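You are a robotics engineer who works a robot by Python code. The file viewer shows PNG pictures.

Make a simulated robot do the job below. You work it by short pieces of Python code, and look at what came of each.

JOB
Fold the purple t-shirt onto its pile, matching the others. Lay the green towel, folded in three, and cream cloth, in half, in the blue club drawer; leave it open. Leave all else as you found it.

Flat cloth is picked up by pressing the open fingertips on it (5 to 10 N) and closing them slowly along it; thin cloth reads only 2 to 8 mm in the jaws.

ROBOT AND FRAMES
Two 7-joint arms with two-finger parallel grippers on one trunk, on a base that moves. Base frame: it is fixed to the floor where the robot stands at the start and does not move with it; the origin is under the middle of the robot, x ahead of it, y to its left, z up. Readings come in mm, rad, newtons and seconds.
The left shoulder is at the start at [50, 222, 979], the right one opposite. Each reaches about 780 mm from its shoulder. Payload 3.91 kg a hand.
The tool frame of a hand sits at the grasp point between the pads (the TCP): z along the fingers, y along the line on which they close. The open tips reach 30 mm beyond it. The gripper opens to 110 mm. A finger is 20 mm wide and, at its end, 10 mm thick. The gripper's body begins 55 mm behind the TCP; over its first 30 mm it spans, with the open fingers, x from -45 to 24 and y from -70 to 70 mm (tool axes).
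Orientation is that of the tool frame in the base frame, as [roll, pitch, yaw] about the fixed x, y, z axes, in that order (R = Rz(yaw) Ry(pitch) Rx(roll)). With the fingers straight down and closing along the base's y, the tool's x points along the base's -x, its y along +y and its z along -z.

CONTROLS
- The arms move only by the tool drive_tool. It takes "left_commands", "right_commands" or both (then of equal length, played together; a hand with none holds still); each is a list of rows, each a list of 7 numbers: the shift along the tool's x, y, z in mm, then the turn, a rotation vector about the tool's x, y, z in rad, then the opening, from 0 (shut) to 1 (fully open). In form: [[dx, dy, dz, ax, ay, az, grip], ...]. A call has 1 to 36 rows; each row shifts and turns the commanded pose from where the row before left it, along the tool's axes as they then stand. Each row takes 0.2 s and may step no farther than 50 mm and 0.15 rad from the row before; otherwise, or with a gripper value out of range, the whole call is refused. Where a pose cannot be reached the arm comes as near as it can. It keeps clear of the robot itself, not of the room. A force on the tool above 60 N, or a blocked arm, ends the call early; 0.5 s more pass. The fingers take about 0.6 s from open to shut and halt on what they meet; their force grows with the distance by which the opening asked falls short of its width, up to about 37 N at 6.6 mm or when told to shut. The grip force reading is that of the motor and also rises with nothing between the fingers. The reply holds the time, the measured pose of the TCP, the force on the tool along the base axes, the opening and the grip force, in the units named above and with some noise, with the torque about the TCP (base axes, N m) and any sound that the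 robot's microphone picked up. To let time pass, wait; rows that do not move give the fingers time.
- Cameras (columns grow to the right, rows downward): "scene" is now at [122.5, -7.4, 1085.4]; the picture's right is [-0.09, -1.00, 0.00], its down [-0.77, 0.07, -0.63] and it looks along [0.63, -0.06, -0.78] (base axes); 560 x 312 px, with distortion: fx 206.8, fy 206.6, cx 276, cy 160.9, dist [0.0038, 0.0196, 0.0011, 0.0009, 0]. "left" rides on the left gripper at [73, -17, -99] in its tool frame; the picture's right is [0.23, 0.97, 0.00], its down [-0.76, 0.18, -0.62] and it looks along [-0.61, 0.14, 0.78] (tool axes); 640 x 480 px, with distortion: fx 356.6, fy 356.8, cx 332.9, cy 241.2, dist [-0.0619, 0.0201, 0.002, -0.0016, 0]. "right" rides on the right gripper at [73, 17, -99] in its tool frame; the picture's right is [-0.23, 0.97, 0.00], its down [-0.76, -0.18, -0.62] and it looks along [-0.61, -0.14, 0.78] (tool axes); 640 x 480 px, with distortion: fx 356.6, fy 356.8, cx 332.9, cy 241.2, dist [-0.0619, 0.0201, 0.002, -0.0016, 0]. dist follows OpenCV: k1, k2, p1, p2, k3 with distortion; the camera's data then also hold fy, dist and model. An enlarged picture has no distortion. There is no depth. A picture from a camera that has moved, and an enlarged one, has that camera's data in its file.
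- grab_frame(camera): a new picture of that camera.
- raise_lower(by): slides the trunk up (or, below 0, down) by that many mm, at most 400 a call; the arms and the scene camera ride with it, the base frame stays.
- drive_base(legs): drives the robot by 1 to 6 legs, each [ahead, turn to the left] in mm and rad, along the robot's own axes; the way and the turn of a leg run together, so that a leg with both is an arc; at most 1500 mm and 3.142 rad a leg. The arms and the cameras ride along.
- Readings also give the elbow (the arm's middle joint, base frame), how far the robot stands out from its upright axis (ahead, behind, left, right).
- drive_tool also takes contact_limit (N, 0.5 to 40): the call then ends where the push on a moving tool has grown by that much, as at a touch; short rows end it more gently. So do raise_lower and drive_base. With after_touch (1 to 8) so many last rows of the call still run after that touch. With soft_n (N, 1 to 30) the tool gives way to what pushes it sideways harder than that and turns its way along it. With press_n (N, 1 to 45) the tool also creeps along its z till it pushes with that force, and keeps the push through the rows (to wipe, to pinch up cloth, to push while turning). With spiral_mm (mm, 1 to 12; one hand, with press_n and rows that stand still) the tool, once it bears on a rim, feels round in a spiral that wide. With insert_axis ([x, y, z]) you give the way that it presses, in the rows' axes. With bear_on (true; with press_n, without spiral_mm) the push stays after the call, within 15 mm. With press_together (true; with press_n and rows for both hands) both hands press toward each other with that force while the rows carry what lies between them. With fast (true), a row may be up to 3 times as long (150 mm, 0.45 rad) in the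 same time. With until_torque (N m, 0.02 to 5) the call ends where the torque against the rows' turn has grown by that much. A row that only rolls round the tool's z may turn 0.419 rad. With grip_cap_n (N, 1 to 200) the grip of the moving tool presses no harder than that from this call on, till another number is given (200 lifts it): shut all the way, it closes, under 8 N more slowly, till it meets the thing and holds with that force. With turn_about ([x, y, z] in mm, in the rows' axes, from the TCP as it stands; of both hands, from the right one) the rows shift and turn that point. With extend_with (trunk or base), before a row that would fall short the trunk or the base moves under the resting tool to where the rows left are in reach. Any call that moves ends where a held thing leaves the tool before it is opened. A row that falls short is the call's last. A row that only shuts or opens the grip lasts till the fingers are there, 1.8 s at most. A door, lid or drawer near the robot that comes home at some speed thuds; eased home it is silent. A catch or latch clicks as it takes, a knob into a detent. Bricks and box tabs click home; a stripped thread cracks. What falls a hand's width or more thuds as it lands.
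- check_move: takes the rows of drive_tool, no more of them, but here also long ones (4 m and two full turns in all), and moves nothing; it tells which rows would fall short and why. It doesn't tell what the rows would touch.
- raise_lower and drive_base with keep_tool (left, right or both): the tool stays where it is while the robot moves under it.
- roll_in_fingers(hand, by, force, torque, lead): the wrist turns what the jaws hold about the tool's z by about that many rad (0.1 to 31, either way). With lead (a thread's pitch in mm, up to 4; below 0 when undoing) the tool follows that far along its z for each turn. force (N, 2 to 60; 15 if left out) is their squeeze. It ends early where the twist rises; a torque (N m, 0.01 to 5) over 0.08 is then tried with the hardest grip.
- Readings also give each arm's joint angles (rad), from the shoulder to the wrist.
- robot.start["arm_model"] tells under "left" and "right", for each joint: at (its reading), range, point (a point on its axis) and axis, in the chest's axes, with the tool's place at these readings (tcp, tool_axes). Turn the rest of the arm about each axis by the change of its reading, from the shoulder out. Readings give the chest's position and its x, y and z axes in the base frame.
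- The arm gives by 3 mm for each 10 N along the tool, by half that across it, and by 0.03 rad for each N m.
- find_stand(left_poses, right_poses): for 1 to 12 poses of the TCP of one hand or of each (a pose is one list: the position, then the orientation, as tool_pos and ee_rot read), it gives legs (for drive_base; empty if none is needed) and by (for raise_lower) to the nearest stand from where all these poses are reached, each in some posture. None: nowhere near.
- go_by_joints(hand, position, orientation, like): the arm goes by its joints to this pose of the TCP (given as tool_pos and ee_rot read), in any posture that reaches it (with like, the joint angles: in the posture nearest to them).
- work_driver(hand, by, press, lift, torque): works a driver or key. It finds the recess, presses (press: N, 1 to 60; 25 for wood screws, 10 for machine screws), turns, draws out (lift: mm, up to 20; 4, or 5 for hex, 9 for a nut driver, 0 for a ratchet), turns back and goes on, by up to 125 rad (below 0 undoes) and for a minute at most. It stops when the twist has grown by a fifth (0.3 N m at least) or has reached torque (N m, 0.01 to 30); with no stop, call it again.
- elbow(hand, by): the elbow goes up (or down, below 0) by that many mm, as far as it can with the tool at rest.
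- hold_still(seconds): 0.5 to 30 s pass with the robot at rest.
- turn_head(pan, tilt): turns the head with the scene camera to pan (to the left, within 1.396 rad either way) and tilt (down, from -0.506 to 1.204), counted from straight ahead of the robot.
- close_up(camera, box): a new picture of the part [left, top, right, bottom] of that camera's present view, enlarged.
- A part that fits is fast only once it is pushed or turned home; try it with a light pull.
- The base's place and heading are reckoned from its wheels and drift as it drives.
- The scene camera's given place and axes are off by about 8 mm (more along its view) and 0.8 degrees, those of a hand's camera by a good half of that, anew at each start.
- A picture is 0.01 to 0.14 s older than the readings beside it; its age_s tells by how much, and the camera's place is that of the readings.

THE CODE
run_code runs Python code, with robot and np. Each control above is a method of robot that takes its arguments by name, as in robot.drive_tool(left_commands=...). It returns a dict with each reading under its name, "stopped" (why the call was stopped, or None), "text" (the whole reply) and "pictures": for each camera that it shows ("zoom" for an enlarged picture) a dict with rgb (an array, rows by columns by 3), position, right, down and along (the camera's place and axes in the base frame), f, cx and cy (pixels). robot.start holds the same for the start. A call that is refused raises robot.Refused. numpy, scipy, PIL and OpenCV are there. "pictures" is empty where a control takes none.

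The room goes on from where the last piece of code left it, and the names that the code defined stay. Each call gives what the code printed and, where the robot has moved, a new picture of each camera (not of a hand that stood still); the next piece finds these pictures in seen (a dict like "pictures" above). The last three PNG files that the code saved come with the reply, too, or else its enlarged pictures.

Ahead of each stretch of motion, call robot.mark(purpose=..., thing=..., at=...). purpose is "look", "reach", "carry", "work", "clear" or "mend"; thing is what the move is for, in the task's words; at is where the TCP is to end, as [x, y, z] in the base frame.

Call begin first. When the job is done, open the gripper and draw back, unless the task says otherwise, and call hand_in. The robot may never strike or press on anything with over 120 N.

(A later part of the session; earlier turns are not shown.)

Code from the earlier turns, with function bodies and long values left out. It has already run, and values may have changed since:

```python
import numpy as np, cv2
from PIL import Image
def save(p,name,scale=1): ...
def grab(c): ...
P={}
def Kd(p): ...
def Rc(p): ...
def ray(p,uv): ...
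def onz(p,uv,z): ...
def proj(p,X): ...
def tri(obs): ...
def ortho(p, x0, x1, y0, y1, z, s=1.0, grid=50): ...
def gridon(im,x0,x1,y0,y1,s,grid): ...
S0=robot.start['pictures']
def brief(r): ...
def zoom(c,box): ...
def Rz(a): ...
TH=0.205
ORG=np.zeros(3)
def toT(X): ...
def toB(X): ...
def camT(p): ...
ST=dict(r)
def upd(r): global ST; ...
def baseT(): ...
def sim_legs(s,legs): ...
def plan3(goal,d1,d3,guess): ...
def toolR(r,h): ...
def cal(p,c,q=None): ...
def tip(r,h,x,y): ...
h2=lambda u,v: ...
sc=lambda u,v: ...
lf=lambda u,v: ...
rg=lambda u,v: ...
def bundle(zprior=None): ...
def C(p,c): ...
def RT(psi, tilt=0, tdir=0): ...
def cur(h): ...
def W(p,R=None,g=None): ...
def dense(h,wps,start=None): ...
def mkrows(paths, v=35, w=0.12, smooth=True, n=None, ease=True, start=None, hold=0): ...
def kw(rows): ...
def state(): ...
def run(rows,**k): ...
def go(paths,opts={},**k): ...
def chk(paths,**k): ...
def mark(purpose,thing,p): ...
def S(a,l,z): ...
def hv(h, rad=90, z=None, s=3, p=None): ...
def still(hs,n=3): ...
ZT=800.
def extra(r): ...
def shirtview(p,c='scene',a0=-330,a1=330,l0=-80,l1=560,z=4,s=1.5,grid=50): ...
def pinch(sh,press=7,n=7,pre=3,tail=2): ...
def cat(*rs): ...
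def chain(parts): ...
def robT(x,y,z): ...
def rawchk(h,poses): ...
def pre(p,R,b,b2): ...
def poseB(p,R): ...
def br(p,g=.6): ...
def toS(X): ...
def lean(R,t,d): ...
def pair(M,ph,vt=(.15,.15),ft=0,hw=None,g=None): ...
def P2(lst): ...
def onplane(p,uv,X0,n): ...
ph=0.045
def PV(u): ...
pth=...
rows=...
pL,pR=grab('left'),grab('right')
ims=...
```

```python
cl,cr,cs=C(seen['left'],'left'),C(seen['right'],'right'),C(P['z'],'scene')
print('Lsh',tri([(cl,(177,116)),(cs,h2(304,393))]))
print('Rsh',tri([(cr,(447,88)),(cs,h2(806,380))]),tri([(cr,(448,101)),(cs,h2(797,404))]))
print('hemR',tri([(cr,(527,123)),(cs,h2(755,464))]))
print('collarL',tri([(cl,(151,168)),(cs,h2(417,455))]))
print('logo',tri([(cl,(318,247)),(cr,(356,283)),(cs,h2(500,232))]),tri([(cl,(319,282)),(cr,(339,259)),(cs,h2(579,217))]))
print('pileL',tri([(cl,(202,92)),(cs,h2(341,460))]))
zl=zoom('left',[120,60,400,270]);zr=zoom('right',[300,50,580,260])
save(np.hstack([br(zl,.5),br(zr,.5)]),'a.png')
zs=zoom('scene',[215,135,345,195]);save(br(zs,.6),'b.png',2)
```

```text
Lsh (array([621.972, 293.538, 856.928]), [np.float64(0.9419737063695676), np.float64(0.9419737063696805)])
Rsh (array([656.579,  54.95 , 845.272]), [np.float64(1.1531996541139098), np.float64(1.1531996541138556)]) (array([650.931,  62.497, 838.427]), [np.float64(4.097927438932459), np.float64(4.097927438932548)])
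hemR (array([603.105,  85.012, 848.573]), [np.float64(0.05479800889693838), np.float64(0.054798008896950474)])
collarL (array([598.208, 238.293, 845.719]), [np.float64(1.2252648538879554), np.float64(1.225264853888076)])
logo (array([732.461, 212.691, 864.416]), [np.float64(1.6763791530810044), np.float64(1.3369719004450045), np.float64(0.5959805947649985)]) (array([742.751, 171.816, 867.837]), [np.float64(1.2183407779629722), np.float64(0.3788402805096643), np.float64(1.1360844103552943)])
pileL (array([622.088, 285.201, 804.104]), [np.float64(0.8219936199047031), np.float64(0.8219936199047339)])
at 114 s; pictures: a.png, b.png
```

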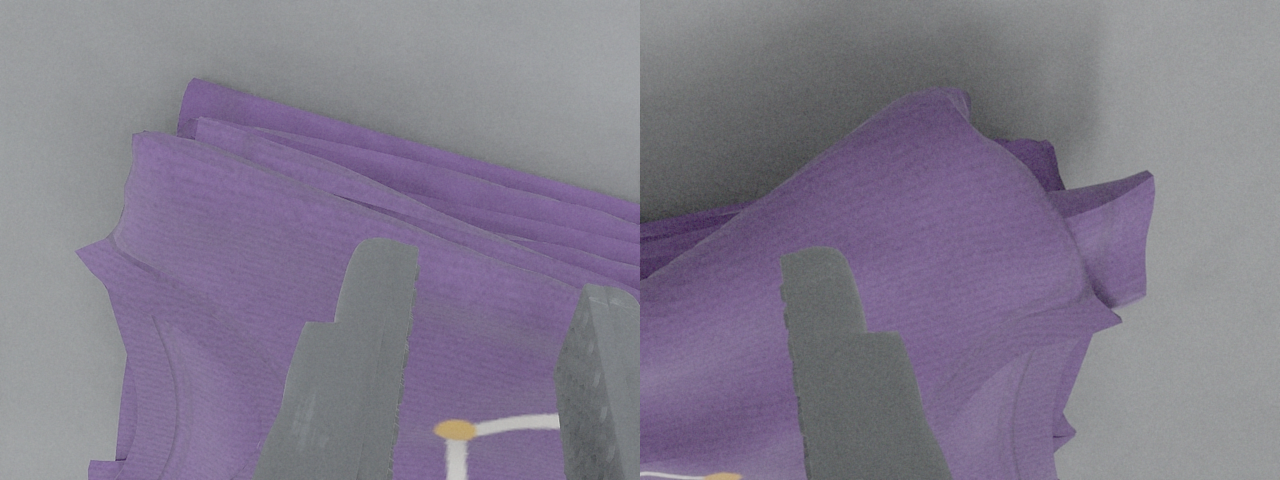

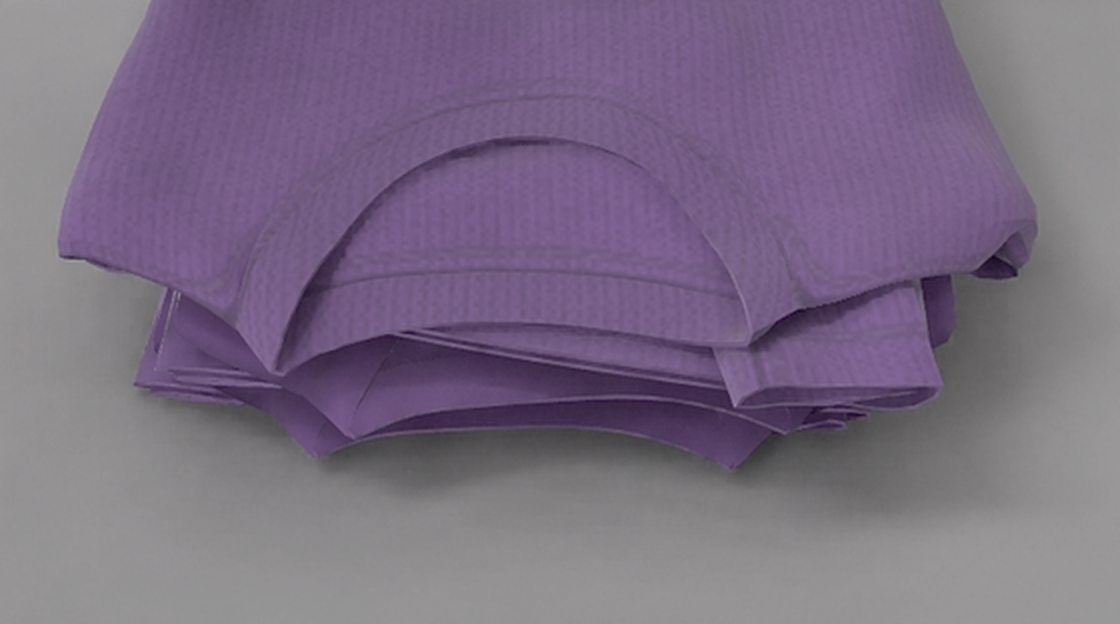

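```python
Rl=RT(ph-np.pi/2,0.03,ph-np.pi/2);Rr=RT(ph+np.pi/2,0.0,ph+np.pi/2)
mark('work','purple t-shirt',[672,76,839])
rows=chain([({'left':[W([660,322,880],Rl,.27),W([650,315,843],Rl,.27)],'right':[W([682,26,880],Rr,.27),W([674,32,839],Rr,.27)]},dict(v=28)),
({'left':[W([650,292,843])],'right':[W([674,79,839])]},dict(n=6))])
r=run(rows);state()
zs=zoom('scene',[190,80,370,195]);save(br(zs,.6),'b.png',2)
```

```text
L tip [650.  291.5 844.8] z-axis [-0.   -0.04 -1.  ] psi -1.52 open 27.7 gripF 0.1 F [1.5 3.2 2.8] q [1.618, 0.627, -1.688, 1.822, 1.602, -1.443, -0.391] elb [ 511.  551. 1092.]
R tip [674.4  78.6 839.5] z-axis [-0.01 -0.01 -1.  ] psi 1.62 open 28.1 gripF 0.0 F [ 1.8 -4.5  2.2] q [2.004, 0.396, -2.213, 1.738, -1.203, 1.087, 2.705] elb [ 561. -150. 1189.]
base [232.057 150.308   0.058] chest z 1082.3 t 117.2
at 117 s; pictures: scene, right, left, b.png
```

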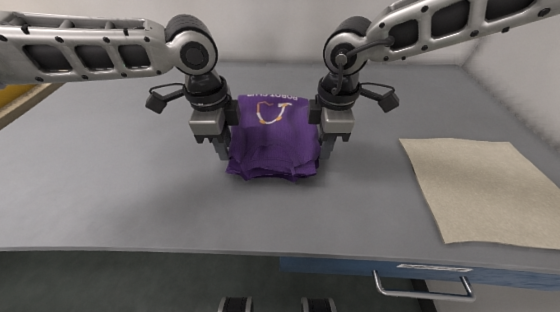

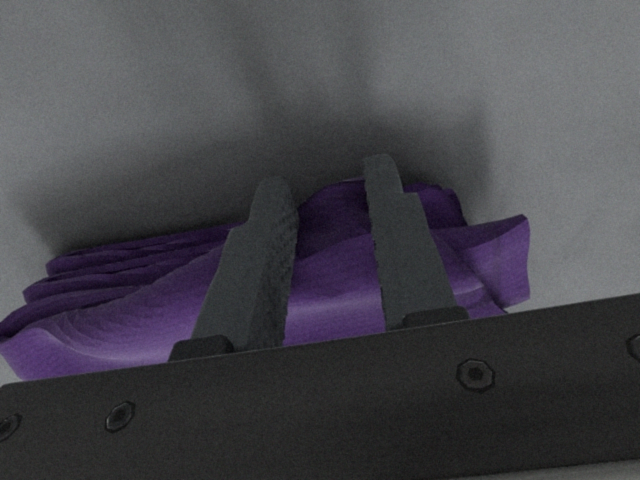

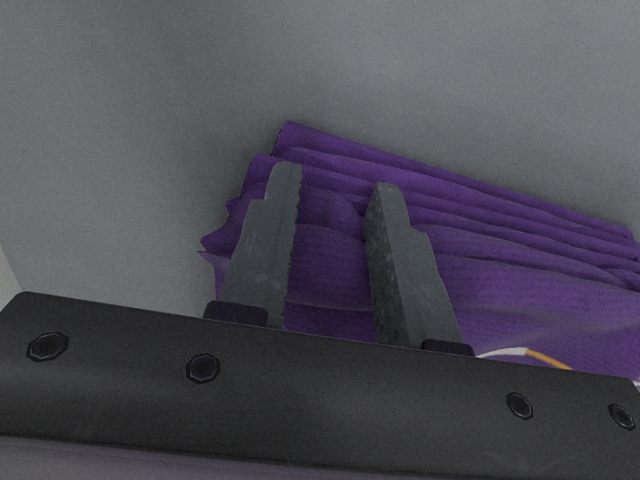

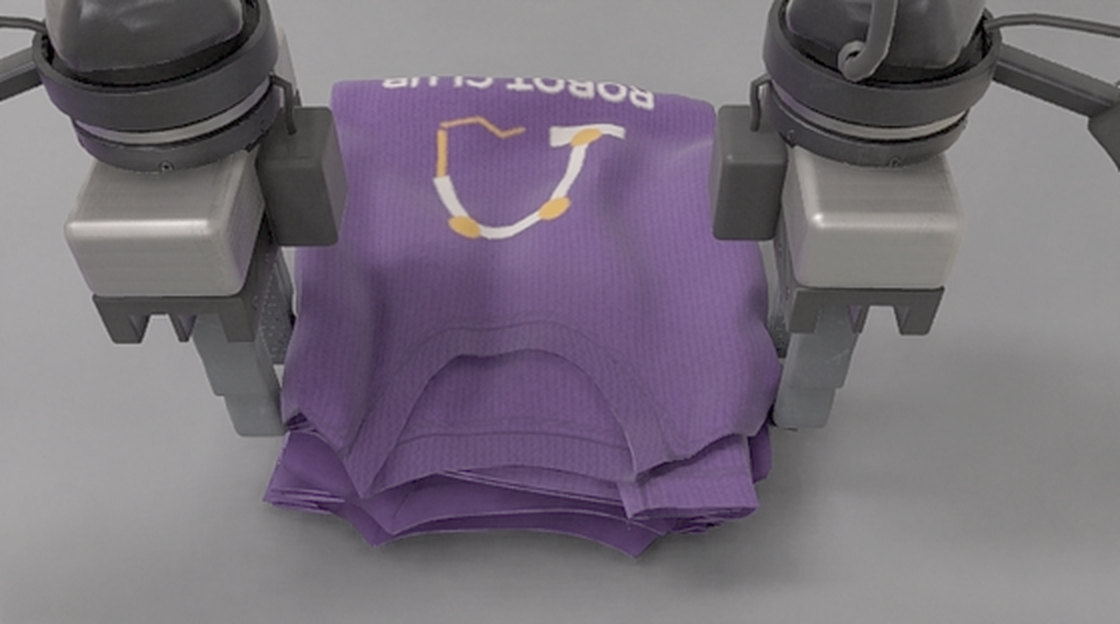

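```python
mark('clear','purple t-shirt',[640,20,950])
r=go({'left':[W([650,312,850]),W([640,335,950])],'right':[W([674,56,845]),W([650,20,950])]},v=28);state()
P['z']=zoom('scene',[170,70,390,210]);save(br(P['z'],.7),'a.png',2)
pL,pR=grab('left'),grab('right')
ims=[ortho(C(P['z'],'scene'),530,900,30,330,860,1.5,50),ortho(C(pL,'left'),530,900,30,330,855,1.5,50),ortho(C(pR,'right'),530,900,30,330,850,1.5,50)]
save(br(np.hstack(ims),.8),'b.png')
```

```text
L tip [640.  334.4 948.5] z-axis [-0.   -0.04 -1.  ] psi -1.52 open 27.7 gripF 0.1 F [ 0.6 -1.1 -1.7] q [1.813, 0.757, -1.587, 1.852, 1.805, -1.635, -0.476] elb [ 479.  580. 1137.]
R tip [649.8  21.1 949.2] z-axis [-0.01 -0.   -1.  ] psi 1.62 open 28.1 gripF 0.1 F [ 1.3 -0.7 -1.1] q [2.278, 0.634, -2.164, 1.887, -1.063, 1.307, 2.601] elb [ 502. -217. 1236.]
base [232.057 150.308   0.058] chest z 1081.8 t 119.1
at 119 s; pictures: scene, right, left, a.png, b.png
```

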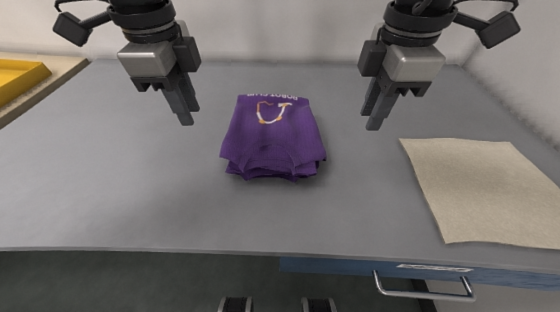

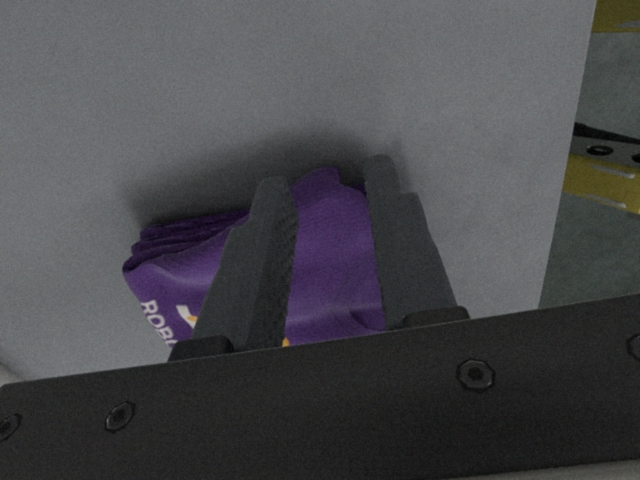

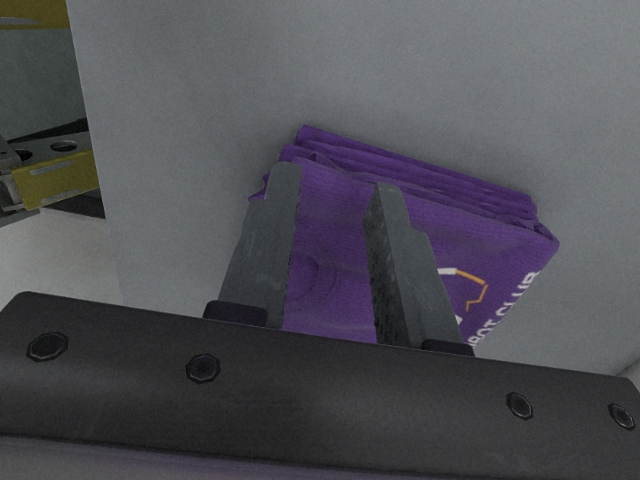

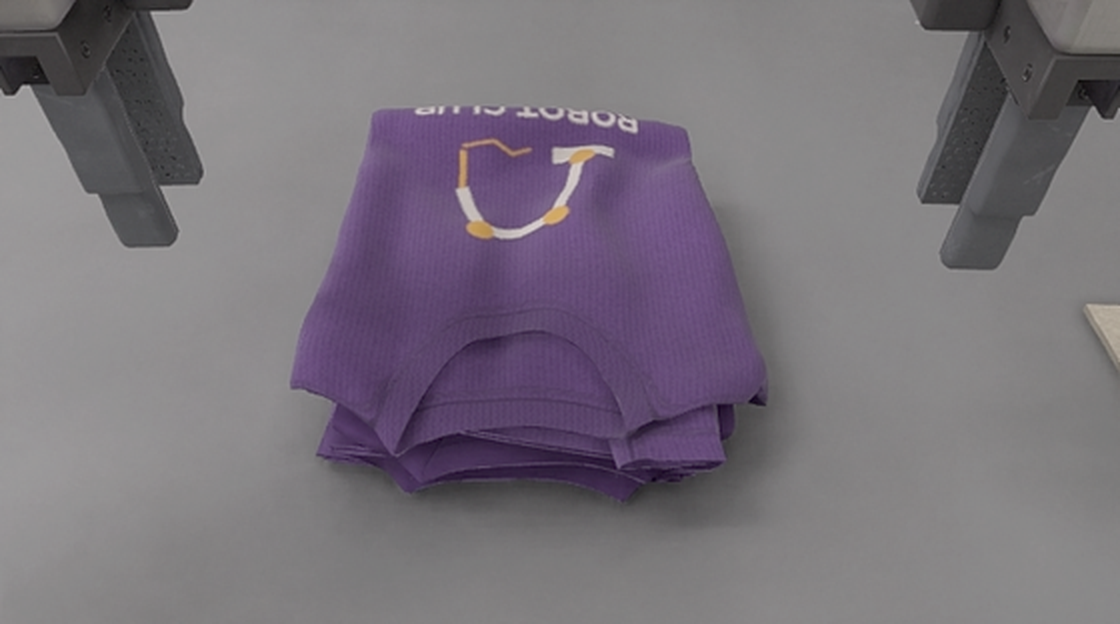

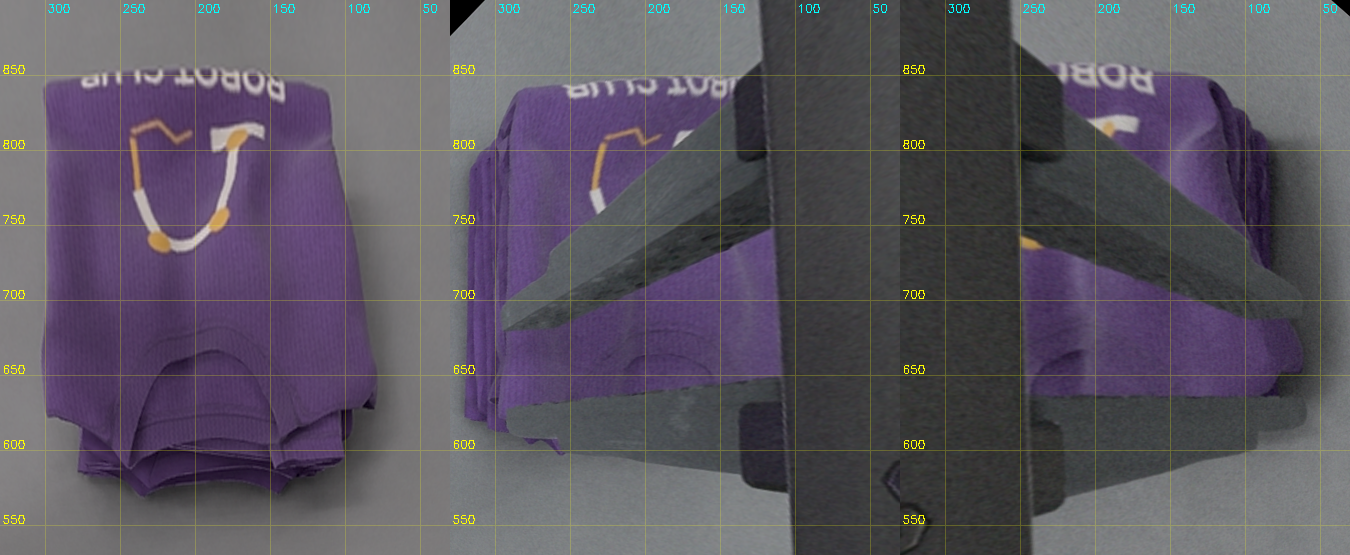

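```python
robot.mark(purpose='look',thing='blue club drawer',at=[float(x) for x in ST['right_tool_pos']])
r=upd(robot.turn_head(pan=-0.6,tilt=0.95))
P['s11']=grab('scene');save(br(P['s11'],.8),'a.png',2)
# start-of-job views
for nm,a,b in(('left post root',(246.5,162),(318.5,163.5)),('right post root',(312,147),(372,176)),('bar left',(249,173),(319,172)),('bar right',(315,157),(371.5,183.5)),('front low left',(165,194),(262,157.5)),('front low right',(371,143),(428,192)),('front top right',(390,106),(457.5,177))):
    print(nm,tri([(C(S0['scene'],'scene'),a),(C(P['s3'],'scene'),b)]))
```

```text
left post root (array([447.587, -48.595, 695.181]), [np.float64(2.77571546957346), np.float64(2.775715469573438)])
right post root (array([ 438.441, -216.515,  708.766]), [np.float64(0.018787047007231564), np.float64(0.018787047007222144)])
bar left (array([418.33 , -51.847, 690.22 ]), [np.float64(1.1863877191495005), np.float64(1.1863877191494896)])
bar right (array([ 425.701, -224.884,  681.98 ]), [np.float64(1.4194502755849274), np.float64(1.4194502755848355)])
front low left (array([445.647, 154.696, 646.828]), [np.float64(0.6535698265639563), np.float64(0.6535698265640023)])
front low right (array([ 466.117, -431.028,  634.084]), [np.float64(0.3953040962442796), np.float64(0.3953040962443365)])
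front top right (array([ 459.314, -421.432,  774.489]), [np.float64(1.4985039235400548), np.float64(1.4985039235402298)])
at 120 s; pictures: scene, a.png
```

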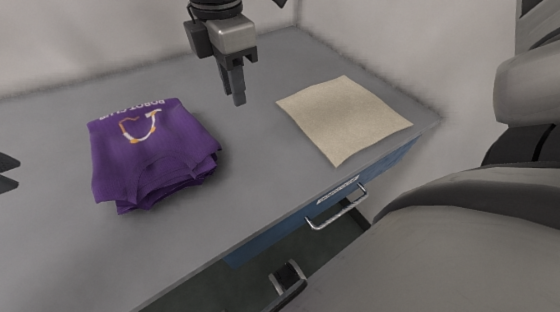

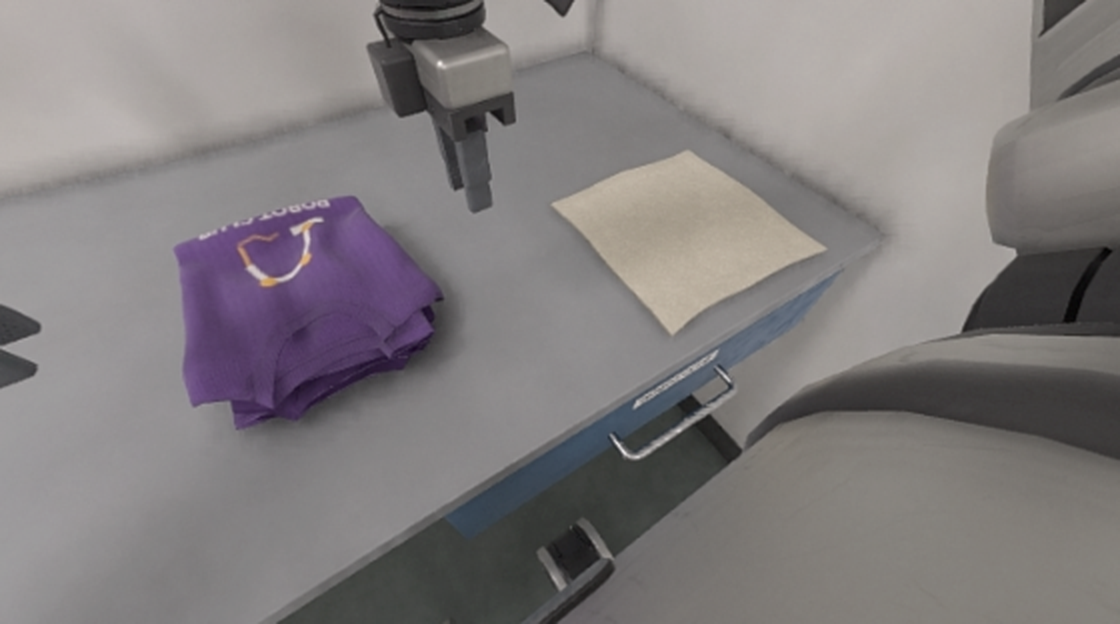

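```python
import glob,json
fs=sorted(glob.glob('pics/*'));print(len(fs),fs[:60])
zs=zoom('scene',[290,160,400,240]);P['zh']=zs;save(br(zs,.7),'a.png',2)
```

```text
358 ['pics/000_left.json', 'pics/000_left.png', 'pics/000_right.json', 'pics/000_right.png', 'pics/000_scene.json', 'pics/000_scene.png', 'pics/001_left.json', 'pics/001_left.png', 'pics/001_right.json', 'pics/001_right.png', 'pics/001_scene.json', 'pics/001_scene.png', 'pics/002_zoom.json', 'pics/002_zoom.png', 'pics/003_zoom.json', 'pics/003_zoom.png', 'pics/004_scene.json', 'pics/004_scene.png', 'pics/006_scene.json', 'pics/006_scene.png', 'pics/007_left.json', 'pics/007_left.png', 'pics/007_right.json', 'pics/007_right.png', 'pics/007_scene.json', 'pics/007_scene.png', 'pics/008_zoom.json', 'pics/008_zoom.png', 'pics/009_zoom.json', 'pics/009_zoom.png', 'pics/010_zoom.json', 'pics/010_zoom.png', 'pics/012_scene.json', 'pics/012_scene.png', 'pics/013_left.json', 'pics/013_left.png', 'pics/013_right.json', 'pics/013_right.png', 'pics/013_scene.json', 'pics/013_scene.png', 'pics/016_scene.json', 'pics/016_scene.png', 'pics/017_left.json', 'pics/017_left.png', 'pics/017_right.json', 'pics/017_right.png', 'pics/017_scene.json', 'pics/017_scene.png', 'pics/018_zoom.json', 'pics/018_zoom.png', 'pics/019_zoom.json', 'pics/019_zoom.png', 'pics/020_zoom.json', 'pics/020_zoom.png', 'pics/023_scene.json', 'pics/023_scene.png', 'pics/024_left.json', 'pics/024_left.png', 'pics/024_right.json', 'pics/024_right.png']
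at 120 s; pictures: a.png
```

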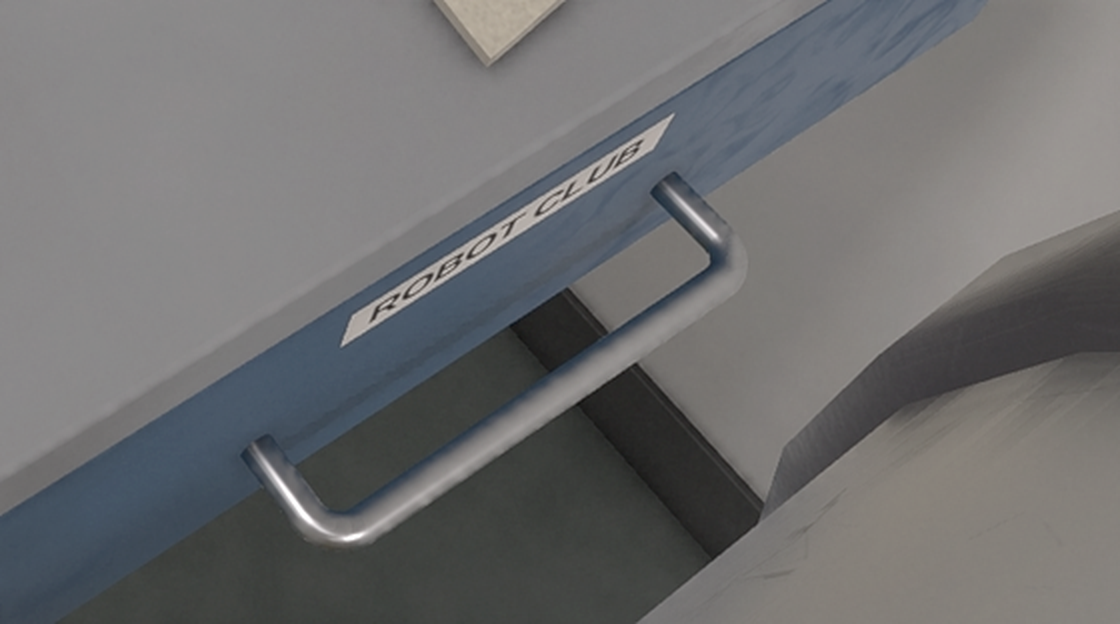

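```python
def loadpic(f):
    d=json.load(open(f));d={k:(np.array(v) if isinstance(v,list) else v) for k,v in d.items()};d['rgb']=np.array(Image.open(f.replace('.json','.png')).convert('RGB'));return d
print(open('pics/001_right.json').read()[:400])
cands=[]
for f in sorted(glob.glob('pics/*_right.json')+glob.glob('pics/*_left.json')):
    d=json.load(open(f));al=np.array(d['along'])@Rz(TH)
    if al[0]<-0.15: cands.append(f);print(f,al,toT(d['position']))
```

```text
{"position": [437.4, -208.1, 955.4], "right": [0.2288, 0.9735, 0.0022], "down": [0.7606, -0.1802, 0.6238], "along": [0.6076, -0.141, -0.7816], "f": 356.6, "cx": 332.9, "cy": 241.2, "fy": 356.8, "dist": [-0.0619, 0.0201, 0.002, -0.0016, 0], "model": "radial", "age_s": 0.045}
pics/033_right.json [-0.216 -0.581 -0.785] [575.457 463.767 963.4  ]
pics/034_right.json [-0.216 -0.581 -0.785] [575.457 463.767 963.4  ]
pics/037_right.json [-0.212 -0.582 -0.785] [575.89  461.429 931.7  ]
pics/039_right.json [-0.212 -0.583 -0.784] [590.531 460.122 931.5  ]
pics/042_right.json [-0.368 -0.566 -0.738] [652.562 449.471 958.1  ]
pics/045_left.json [-0.201 -0.583 -0.787] [813.078 788.699 945.3  ]
pics/045_right.json [-0.655 -0.528 -0.54 ] [741.367 439.382 911.   ]
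pics/048_right.json [-0.217 -0.586 -0.781] [ 768.828  437.349 1049.3  ]
pics/051_right.json [-0.285 -0.556 -0.781] [ 797.405  367.98  1048.5  ]
pics/057_right.json [-0.285 -0.556 -0.781] [ 797.405  367.98  1048.5  ]
pics/061_right.json [-0.212 -0.587 -0.781] [873.584 425.374 931.8  ]
pics/062_right.json [-0.212 -0.587 -0.781] [873.584 425.374 931.8  ]
pics/069_right.json [-0.214 -0.585 -0.782] [ 718.583  455.559 1059.2  ]
pics/076_right.json [-0.214 -0.585 -0.782] [ 718.583  455.559 1059.2  ]
pics/079_right.json [-0.214 -0.585 -0.782] [ 718.583  455.559 1059.2  ]
pics/083_right.json [-0.49   0.201 -0.848] [ 874.251  719.395 1056.3  ]
pics/088_right.json [-0.501  0.203 -0.842] [892.783 747.613 941.2  ]
pics/089_right.json [-0.501  0.203 -0.842] [892.783 747.613 941.2  ]
pics/092_right.json [-0.503  0.207 -0.839] [891.823 732.185 940.5  ]
pics/096_right.json [-0.503  0.207 -0.839] [891.823 732.185 940.5  ]
pics/101_right.json [-0.461  0.198 -0.865] [ 880.088  710.623 1178.6  ]
pics/103_right.json [-0.461  0.198 -0.865] [ 880.067  710.525 1178.5  ]
pics/107_right.json [-0.584  0.216 -0.782] [866.544 435.724 952.3  ]
pics/111_right.json [-0.508  0.205 -0.837] [ 873.677  592.351 1045.7  ]
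pics/119_right.json [-0.559  0.267 -0.785] [878.931 571.444 939.   ]
pics/120_right.json [-0.559  0.267 -0.785] [878.931 571.444 939.   ]
pics/124_right.json [-0.561  0.266 -0.784] [877.951 563.783 937.9  ]
pics/126_right.json [-0.561  0.266 -0.784] [877.951 563.783 937.9  ]
pics/128_right.json [-0.22   0.698 -0.681] [ 766.1    529.842 1261.2  ]
at 120 s; pictures: none, as the robot has not moved
```

```python
ims=[ortho(C(loadpic('pics/%s_right.json'%n),'right'),-1600,600,-700,2400,0,0.22,400) for n in('045','128','083','107')]
save(br(np.vstack([np.hstack(ims[:2]),np.hstack(ims[2:])]),.7),'a.png')
```

```text
at 120 s; pictures: a.png
```

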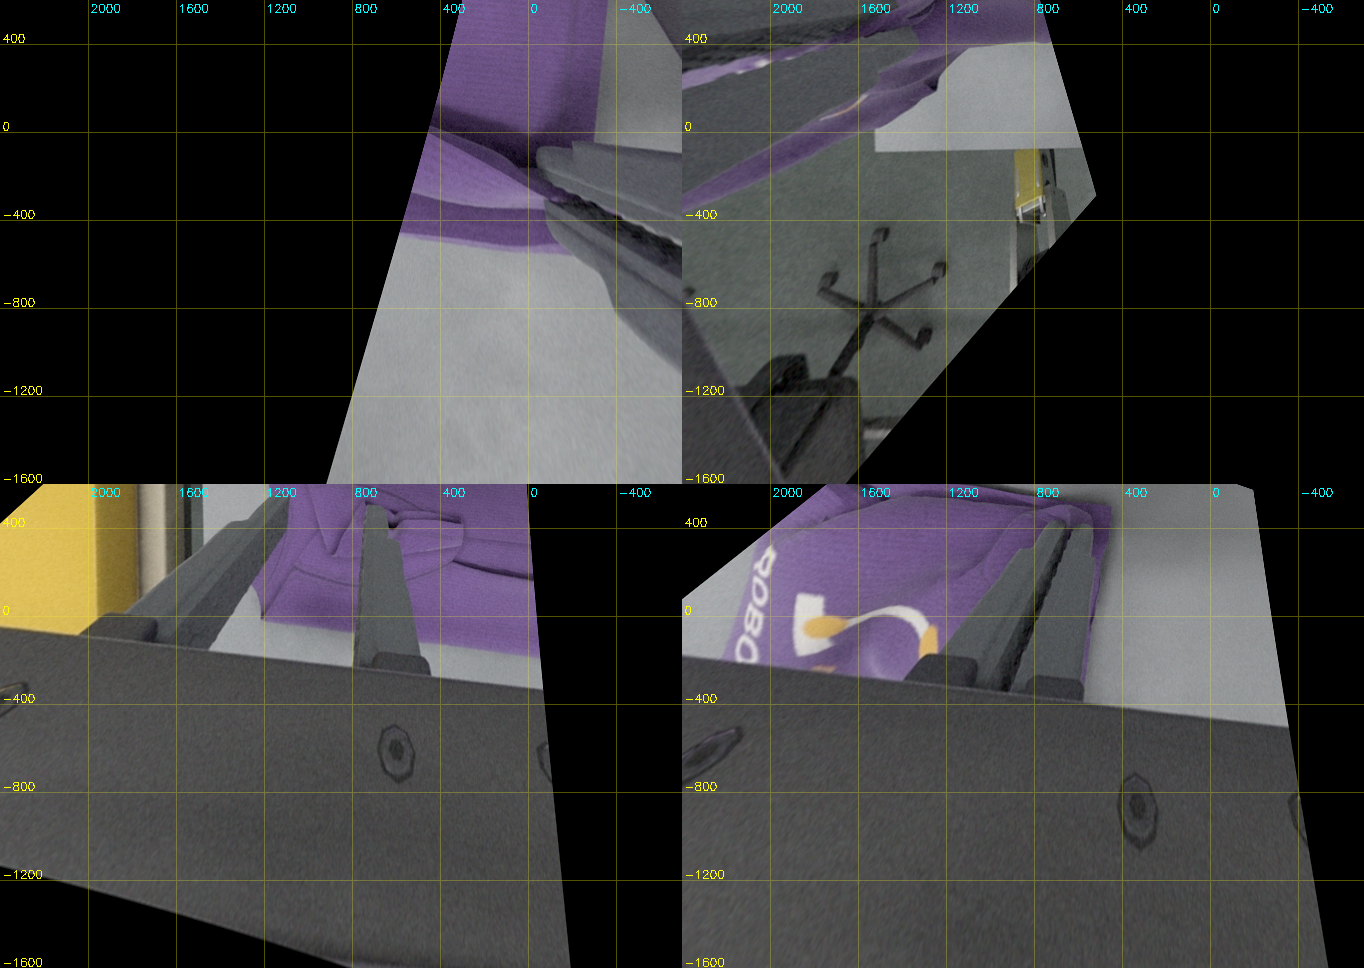

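```python
mark('reach','blue club drawer',[400,-130,700])
r=upd(robot.drive_base(legs=[[-400,-0.04]]));extra(r)
r=upd(robot.turn_head(pan=-0.4,tilt=0.8));state()
P['s12']=grab('scene');P['zh2']=zoom('scene',[150,90,410,235]);save(br(P['zh2'],.7),'a.png',2)
save(ortho(C(P['s12'],'scene'),300,1200,-600,600,ZT,1.0,50),'b.png')
```

```text
L tip [237.6 305.2 948.4] z-axis [-0.   -0.04 -1.  ] psi -1.55 open 27.7 gripF 0.1 F [-1.3  2.2 -0.3] q [1.813, 0.757, -1.587, 1.852, 1.803, -1.635, -0.476] elb [  85.  555. 1137.]
R tip [237.1  -8.7 949.3] z-axis [-0.   -0.01 -1.  ] psi 1.58 open 28.1 gripF 0.0 F [ 1.  -0.1 -0.2] q [2.281, 0.632, -2.166, 1.888, -1.066, 1.307, 2.606] elb [  82. -242. 1236.]
base [-177.134  134.475    0.03 ] chest z 1081.8 t 124.2
at 124 s; pictures: scene, right, left, a.png, b.png
```

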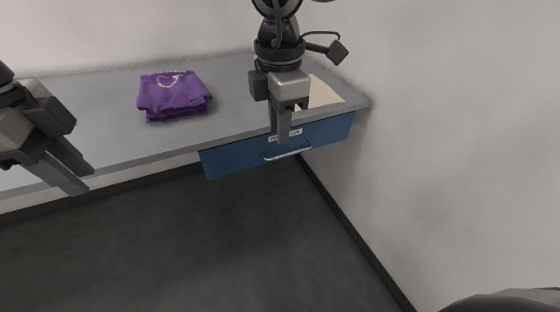

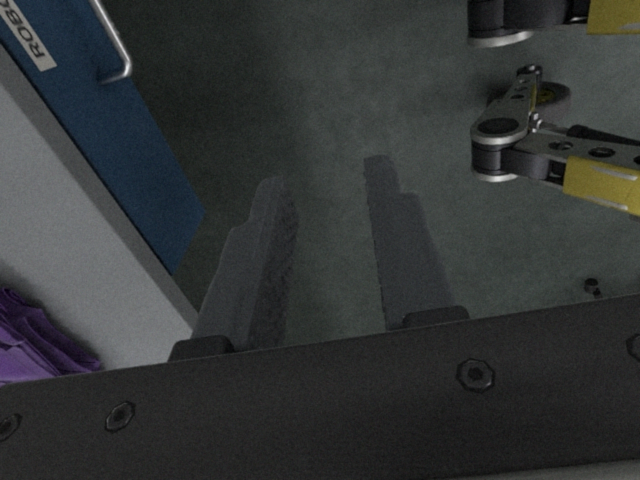

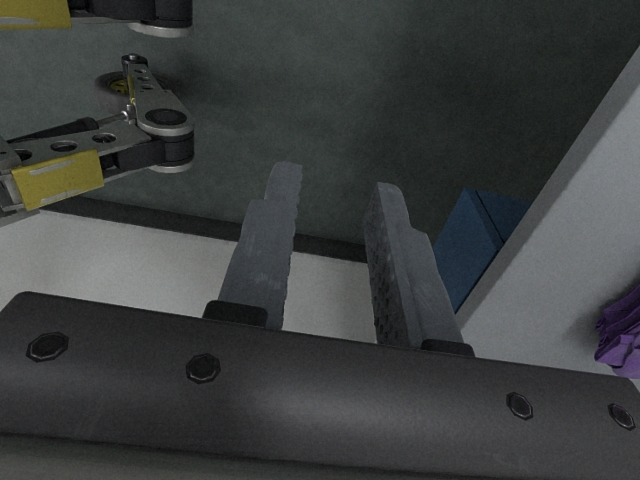

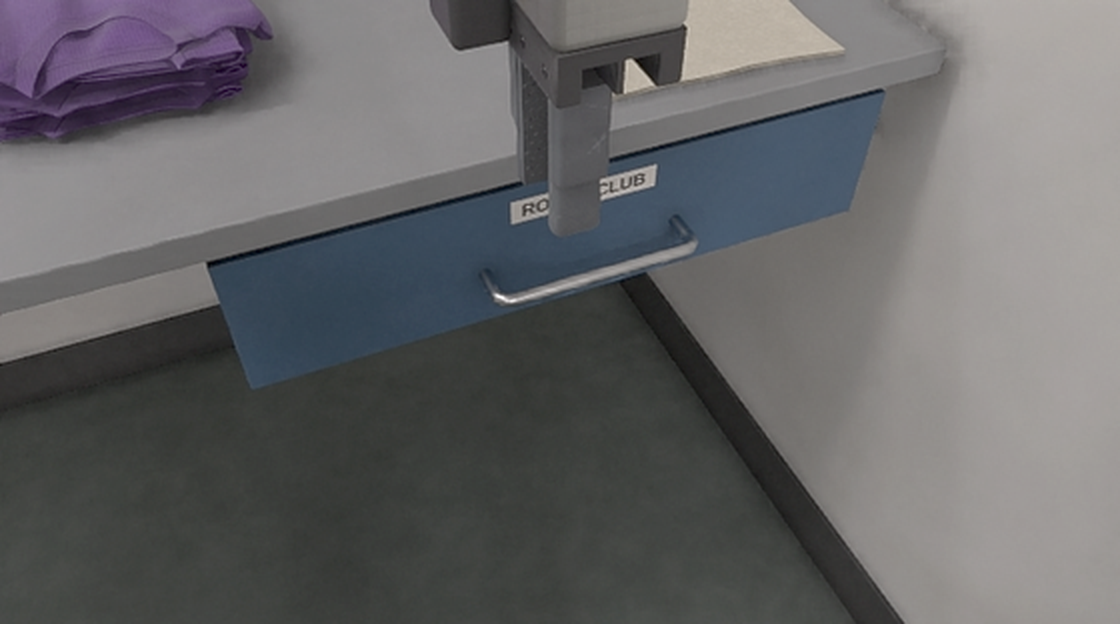

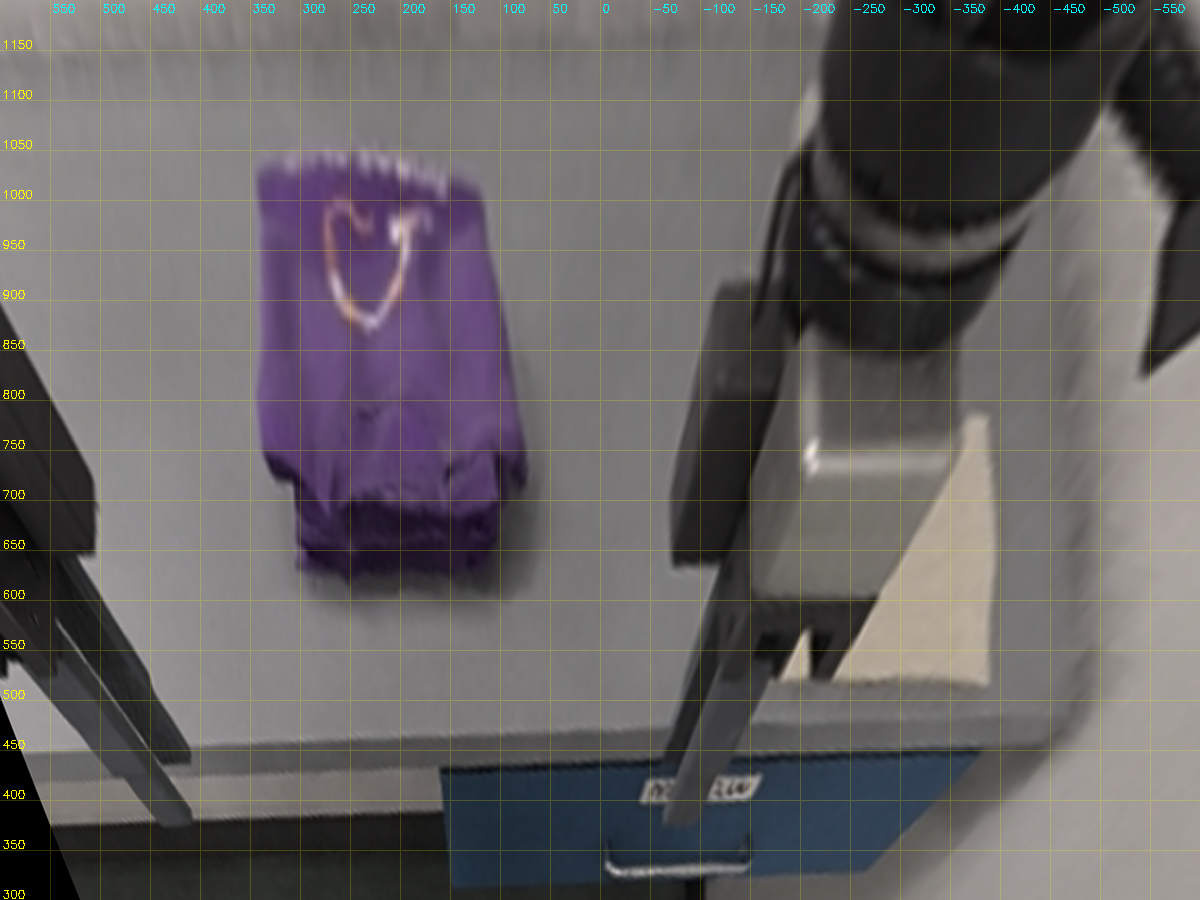

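```python
cl,cr,cs=C(seen['left'],'left'),C(seen['right'],'right'),C(P['zh2'],'scene')
e=onz(cs,[h2(0,286),h2(400,183),h2(940,52)],ZT);print(e)
e2=np.vstack([onz(cr,[(0,79),(192,332)],ZT),onz(cl,[(640,78),(461,331)],ZT)]);print(e2)
OBS=dict(root=[(cr,(103,79)),(cs,h2(485,275))],bar=[(cr,(127,70)),(cs,h2(503,298))],lab1=[(cr,(56,66)),(cs,h2(513,224))],lab2=[(cr,(42,70)),(cs,h2(510,201))],bl=[(cr,(205,213)),(cl,(464,188)),(cs,h2(252,388))],tl=[(cr,(172,275)),(cs,h2(208,265))])
for k,o in OBS.items(): print(k,tri(o))
```

```text
[[ 454.141  285.035  800.   ]
 [ 467.553   20.553  800.   ]
 [ 481.207 -463.448  800.   ]]
[[468.82  -66.424 800.   ]
 [462.96  231.882 800.   ]
 [447.457 367.762 800.   ]
 [464.092  57.738 800.   ]]
root (array([467.71 , -38.317, 688.84 ]), [np.float64(0.3139941471958121), np.float64(0.31399414719594426)])
bar (array([435.303, -41.549, 692.436]), [np.float64(1.969511508168754), np.float64(1.969511508168711)])
lab1 (array([468.946, -63.232, 736.733]), [np.float64(1.863282228745098), np.float64(1.8632822287451962)])
lab2 (array([467.711, -62.761, 759.217]), [np.float64(0.4562561537607331), np.float64(0.4562561537609019)])
bl (array([462.259, 165.49 , 635.64 ]), [np.float64(3.1827123380636664), np.float64(3.156586799537593), np.float64(1.6652118543131915)])
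tl (array([464.108, 163.445, 769.923]), [np.float64(0.38425089377596916), np.float64(0.3842508937760119)])
at 124 s; pictures: none, as the robot has not moved
```

```python
def reloc(ang,pt,want):
    # turn the table frame by ang and put its point pt (old frame) at want
    global TH,ORG
    B=toB(np.r_[pt[:2],0]);TH=TH+ang;ORG=B-Rz(TH)@np.r_[want[:2],0]
reloc(0.033,[462,164],[460,160]);state()
cs=C(P['zh2'],'scene')
print(onz(cs,[h2(485,275),h2(676,221),h2(530,296),h2(670,252)],692))
cr=C(seen['right'],'right');print(onz(cr,[(103,79),(97,3),(122,52)],692))
ch=C(P['zh'],'scene');print(onz(ch,[h2(257,446),h2(664,183),h2(400,503),h2(690,305)],692))
```

```text
L tip [240.4 308.5 948.4] z-axis [-0.01 -0.04 -1.  ] psi -1.59 open 27.7 gripF 0.1 F [-1.2  2.2 -0.3] q [1.813, 0.757, -1.587, 1.852, 1.803, -1.635, -0.476] elb [  96.  564. 1137.]
R tip [229.5  -5.2 949.3] z-axis [-0. -0. -1.] psi 1.55 open 28.1 gripF 0.0 F [ 1.  -0.1 -0.2] q [2.281, 0.632, -2.166, 1.888, -1.066, 1.307, 2.606] elb [  66. -233. 1236.]
base [-179.761  151.578   -0.003] chest z 1081.8 t 124.2
[[ 455.493  -41.521  692.   ]
 [ 455.53  -219.491  692.   ]
 [ 418.607  -66.417  692.   ]
 [ 421.797 -195.273  692.   ]]
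[[ 457.256  -42.427  692.   ]
 [ 422.13  -100.585  692.   ]
 [ 423.866  -58.996  692.   ]]
[[ 460.774  -46.838  692.   ]
 [ 460.854 -223.85   692.   ]
 [ 422.885  -73.062  692.   ]
 [ 422.862 -197.342  692.   ]]
at 124 s; pictures: none, as the robot has not moved
```

```python
for tl in(1.0,0.8):
    RH=RT(np.pi/2,tl,0);zt=RH[:,2];BAR=np.array([422,-131,692.])
    pth={'right':[W([290,-100,810],RT(np.pi/2,tl*.75,0),.33),W(BAR-zt*45,RH,.33),W(BAR+zt*14),W(BAR+zt*14-[330,0,0])]}
    chk(pth)
```

```text
34 rows; 34 checked: right hand would fall short: row 13, 14, 15, 16, 17, 25, 26, 27, 28, 29, 30, 31 (row 13: joint 5, 7 at its end (1 is at the shoulder); short by 12.0 mm and 0.035 rad; another posture of the arm reaches the last pose; with extend_with the robot looks for a place from which the rows are in reach)
31 rows; 31 checked: right hand would fall short: row 24, 25, 26, 27, 28, 29, 30, 31 (row 24: joint 5 at its end (1 is at the shoulder); short by 16.0 mm and 0.0 rad; another posture of the arm reaches the last pose; with extend_with the robot looks for a place from which the rows are in reach)
at 124 s; pictures: scene
```

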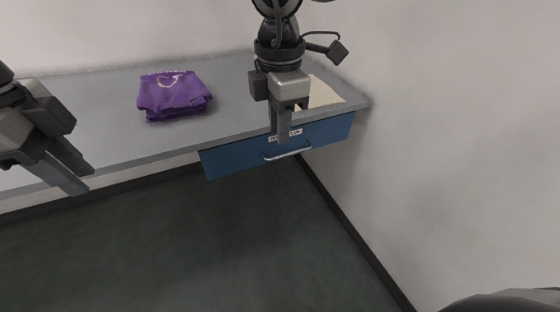

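```python
for ps in(np.pi/2,):
  for tl,te in((0.7,0.7),(0.6,0.6),(0.65,0.35),(0.65,0.2)):
    RH=RT(ps,tl,0);zt=RH[:,2];RE=RT(ps,te,0)
    pth={'right':[W([320,-100,820],RT(ps,tl*.75,0),.3),W(BAR-zt*45,RH,.3),W(BAR+zt*14),W(BAR+RE[:,2]*14-[330,0,0],RE)]}
    print(tl,te,end=' ');chk(pth)
```

```text
0.7 0.7 30 rows; 30 checked: right hand would fall short: row 26, 27, 28, 29, 30 (row 26: joint 5 at its end (1 is at the shoulder); short by 25.0 mm and 0.0 rad; another posture of the arm reaches the last pose; with extend_with the robot looks for a place from which the rows are in reach)
0.6 0.6 29 rows; 29 checked: right hand would fall short: row 27, 28, 29 (row 27: joint 5 at its end (1 is at the shoulder); short by 36.0 mm and 0.0 rad; another posture of the arm reaches the last pose; with extend_with the robot looks for a place from which the rows are in reach)
0.65 0.35 30 rows; 30 checked: every row is in reach
0.65 0.2 30 rows; 30 checked: every row is in reach
at 124 s; pictures: scene
```

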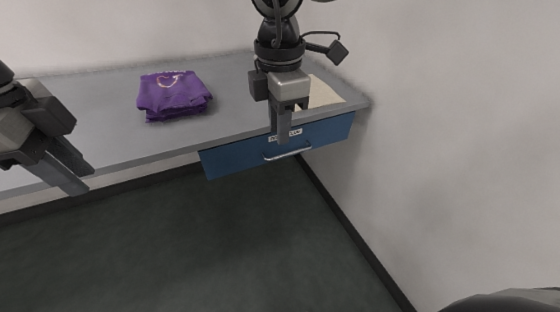

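```python
RH=RT(np.pi/2,0.62,0);zt=RH[:,2]
mark('reach','blue club drawer',BAR+zt*14)
r=go({'right':[W([320,-100,820],RT(np.pi/2,.47,0),.3),W(BAR-zt*30,RH,.3)]},v=35);state()
p=grab('right');q=C(p,'right');im=br(p,.6).copy()
for v in np.arange(-210,-40,20):
    u_=proj(q,[422,v,692])[0];cv2.circle(im,(int(u_[0]),int(u_[1])),2,(255,0,0),-1)
save(im,'a.png',1.5)
P['z']=zoom('scene',[230,110,370,190]);im=br(P['z'],.7).copy();q=C(P['z'],'scene')
for v in np.arange(-210,-40,20):
    u_=proj(q,[422,v,692])[0];cv2.circle(im,(int(u_[0]),int(u_[1])),2,(255,0,0),-1)
save(im,'b.png',1.5)
```

```text
L tip [240.4 308.5 948.3] z-axis [-0.01 -0.04 -1.  ] psi -1.59 open 27.7 gripF 0.0 F [ 1.5  2.2 -1.6] q [1.813, 0.757, -1.588, 1.854, 1.803, -1.634, -0.476] elb [  96.  564. 1137.]
R tip [ 404.7 -131.4  716.4] z-axis [ 0.58  0.   -0.81] psi 1.57 open 31.0 gripF 0.1 F [-2.  -0.1  0.7] q [1.391, 0.85, -1.943, 1.522, -2.335, 0.679, 2.73] elb [  75. -281. 1038.]
base [-179.761  151.578   -0.003] chest z 1082.4 t 127.3
at 127 s; pictures: scene, right, a.png, b.png
```

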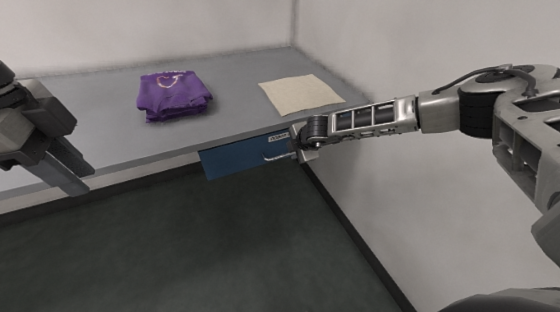

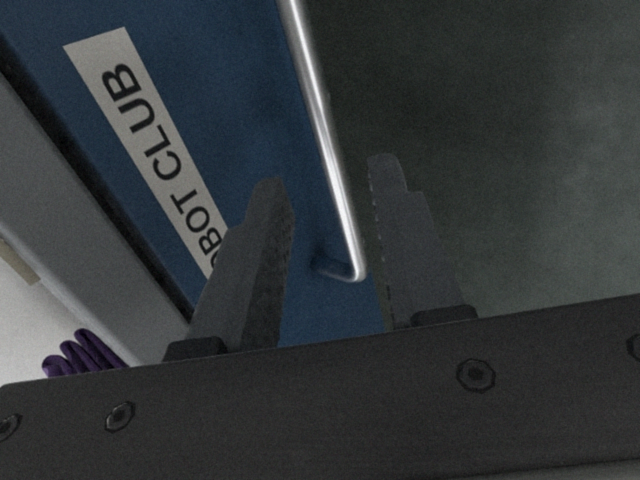

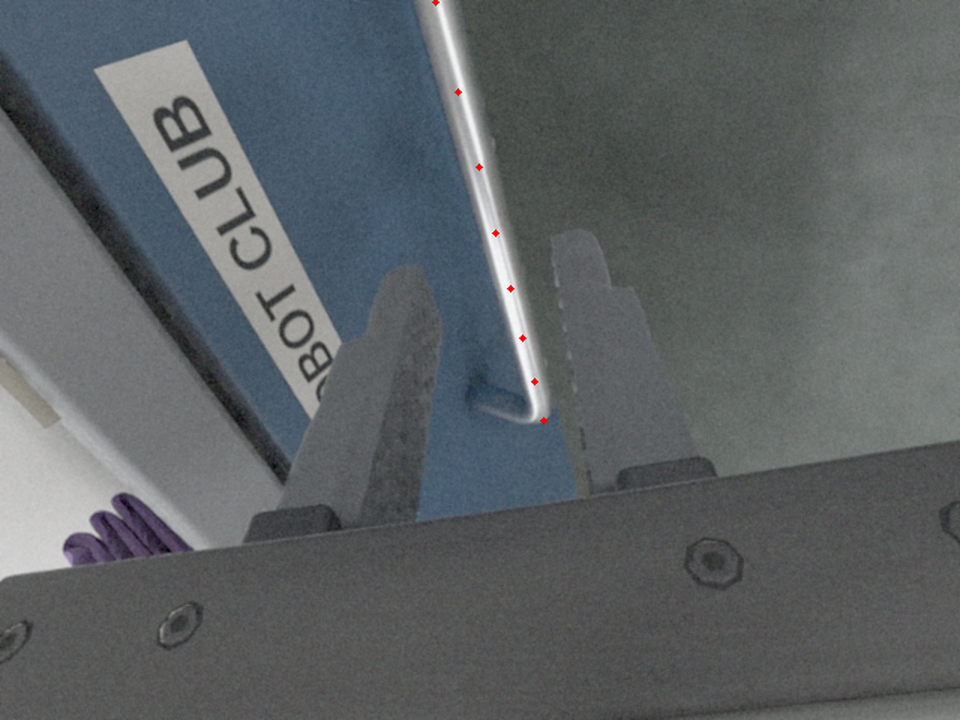

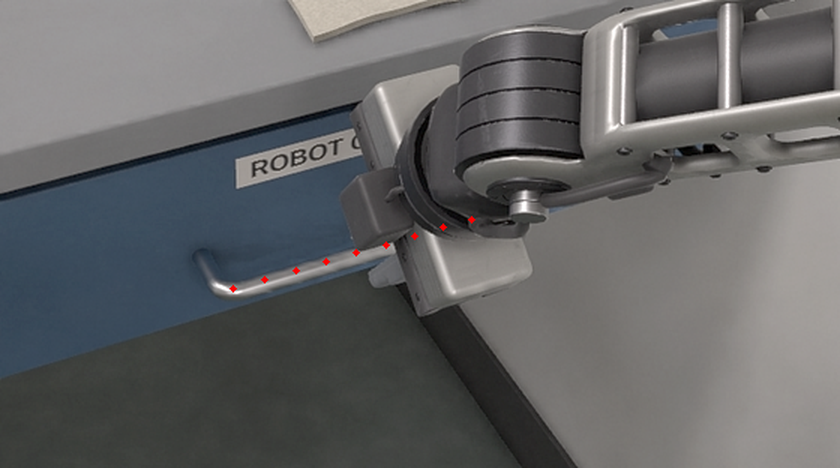

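```python
rows=chain([({'right':[W(BAR+zt*16)]},dict(n=3)),({'right':[W(None,None,0.)]},dict(n=2,hold=1))])
r=run(rows);state()
if 6<ST['right_opening']<16:
    mark('work','blue club drawer',BAR+zt*16-[240,0,0])
    p0=cur('right')[0]
    r=go({'right':[W(p0-[20,0,0])]},n=4,opts=dict(contact_limit=30));state()
```

```text
> left_mean force: [1.1, 1.52, -2.58]
   > right_mean force: [-0.54, -0.6, 0.79]
L tip [240.4 308.5 948.3] z-axis [-0.01 -0.04 -1.  ] psi -1.59 open 27.7 gripF 0.1 F [ 1.4  1.2 -2.8] q [1.813, 0.757, -1.588, 1.854, 1.803, -1.634, -0.476] elb [  96.  564. 1137.]
R tip [ 431.7 -131.3  679.7] z-axis [ 0.58  0.   -0.81] psi 1.58 open 11.5 gripF 37.3 F [-0.2 -0.5  1.1] q [1.307, 0.73, -1.932, 1.292, -2.29, 0.578, 2.663] elb [  94. -254. 1014.]
base [-179.663  151.555   -0.003] chest z 1082.4 t 129.3
L tip [240.3 308.6 948.4] z-axis [-0.01 -0.04 -1.  ] psi -1.59 open 27.7 gripF 0.0 F [ 1.9  1.3 -2.1] q [1.815, 0.757, -1.588, 1.852, 1.805, -1.635, -0.476] elb [  96.  564. 1137.]
R tip [ 412.  -131.4  679.6] z-axis [ 0.58 -0.   -0.81] psi 1.58 open 11.5 gripF 37.5 F [ 2.3 -0.8  2. ] q [1.271, 0.792, -1.88, 1.4, -2.388, 0.628, 2.717] elb [  80. -269. 1010.]
base [-179.761  151.578   -0.003] chest z 1081.3 t 130.6
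at 131 s; pictures: scene, right
```

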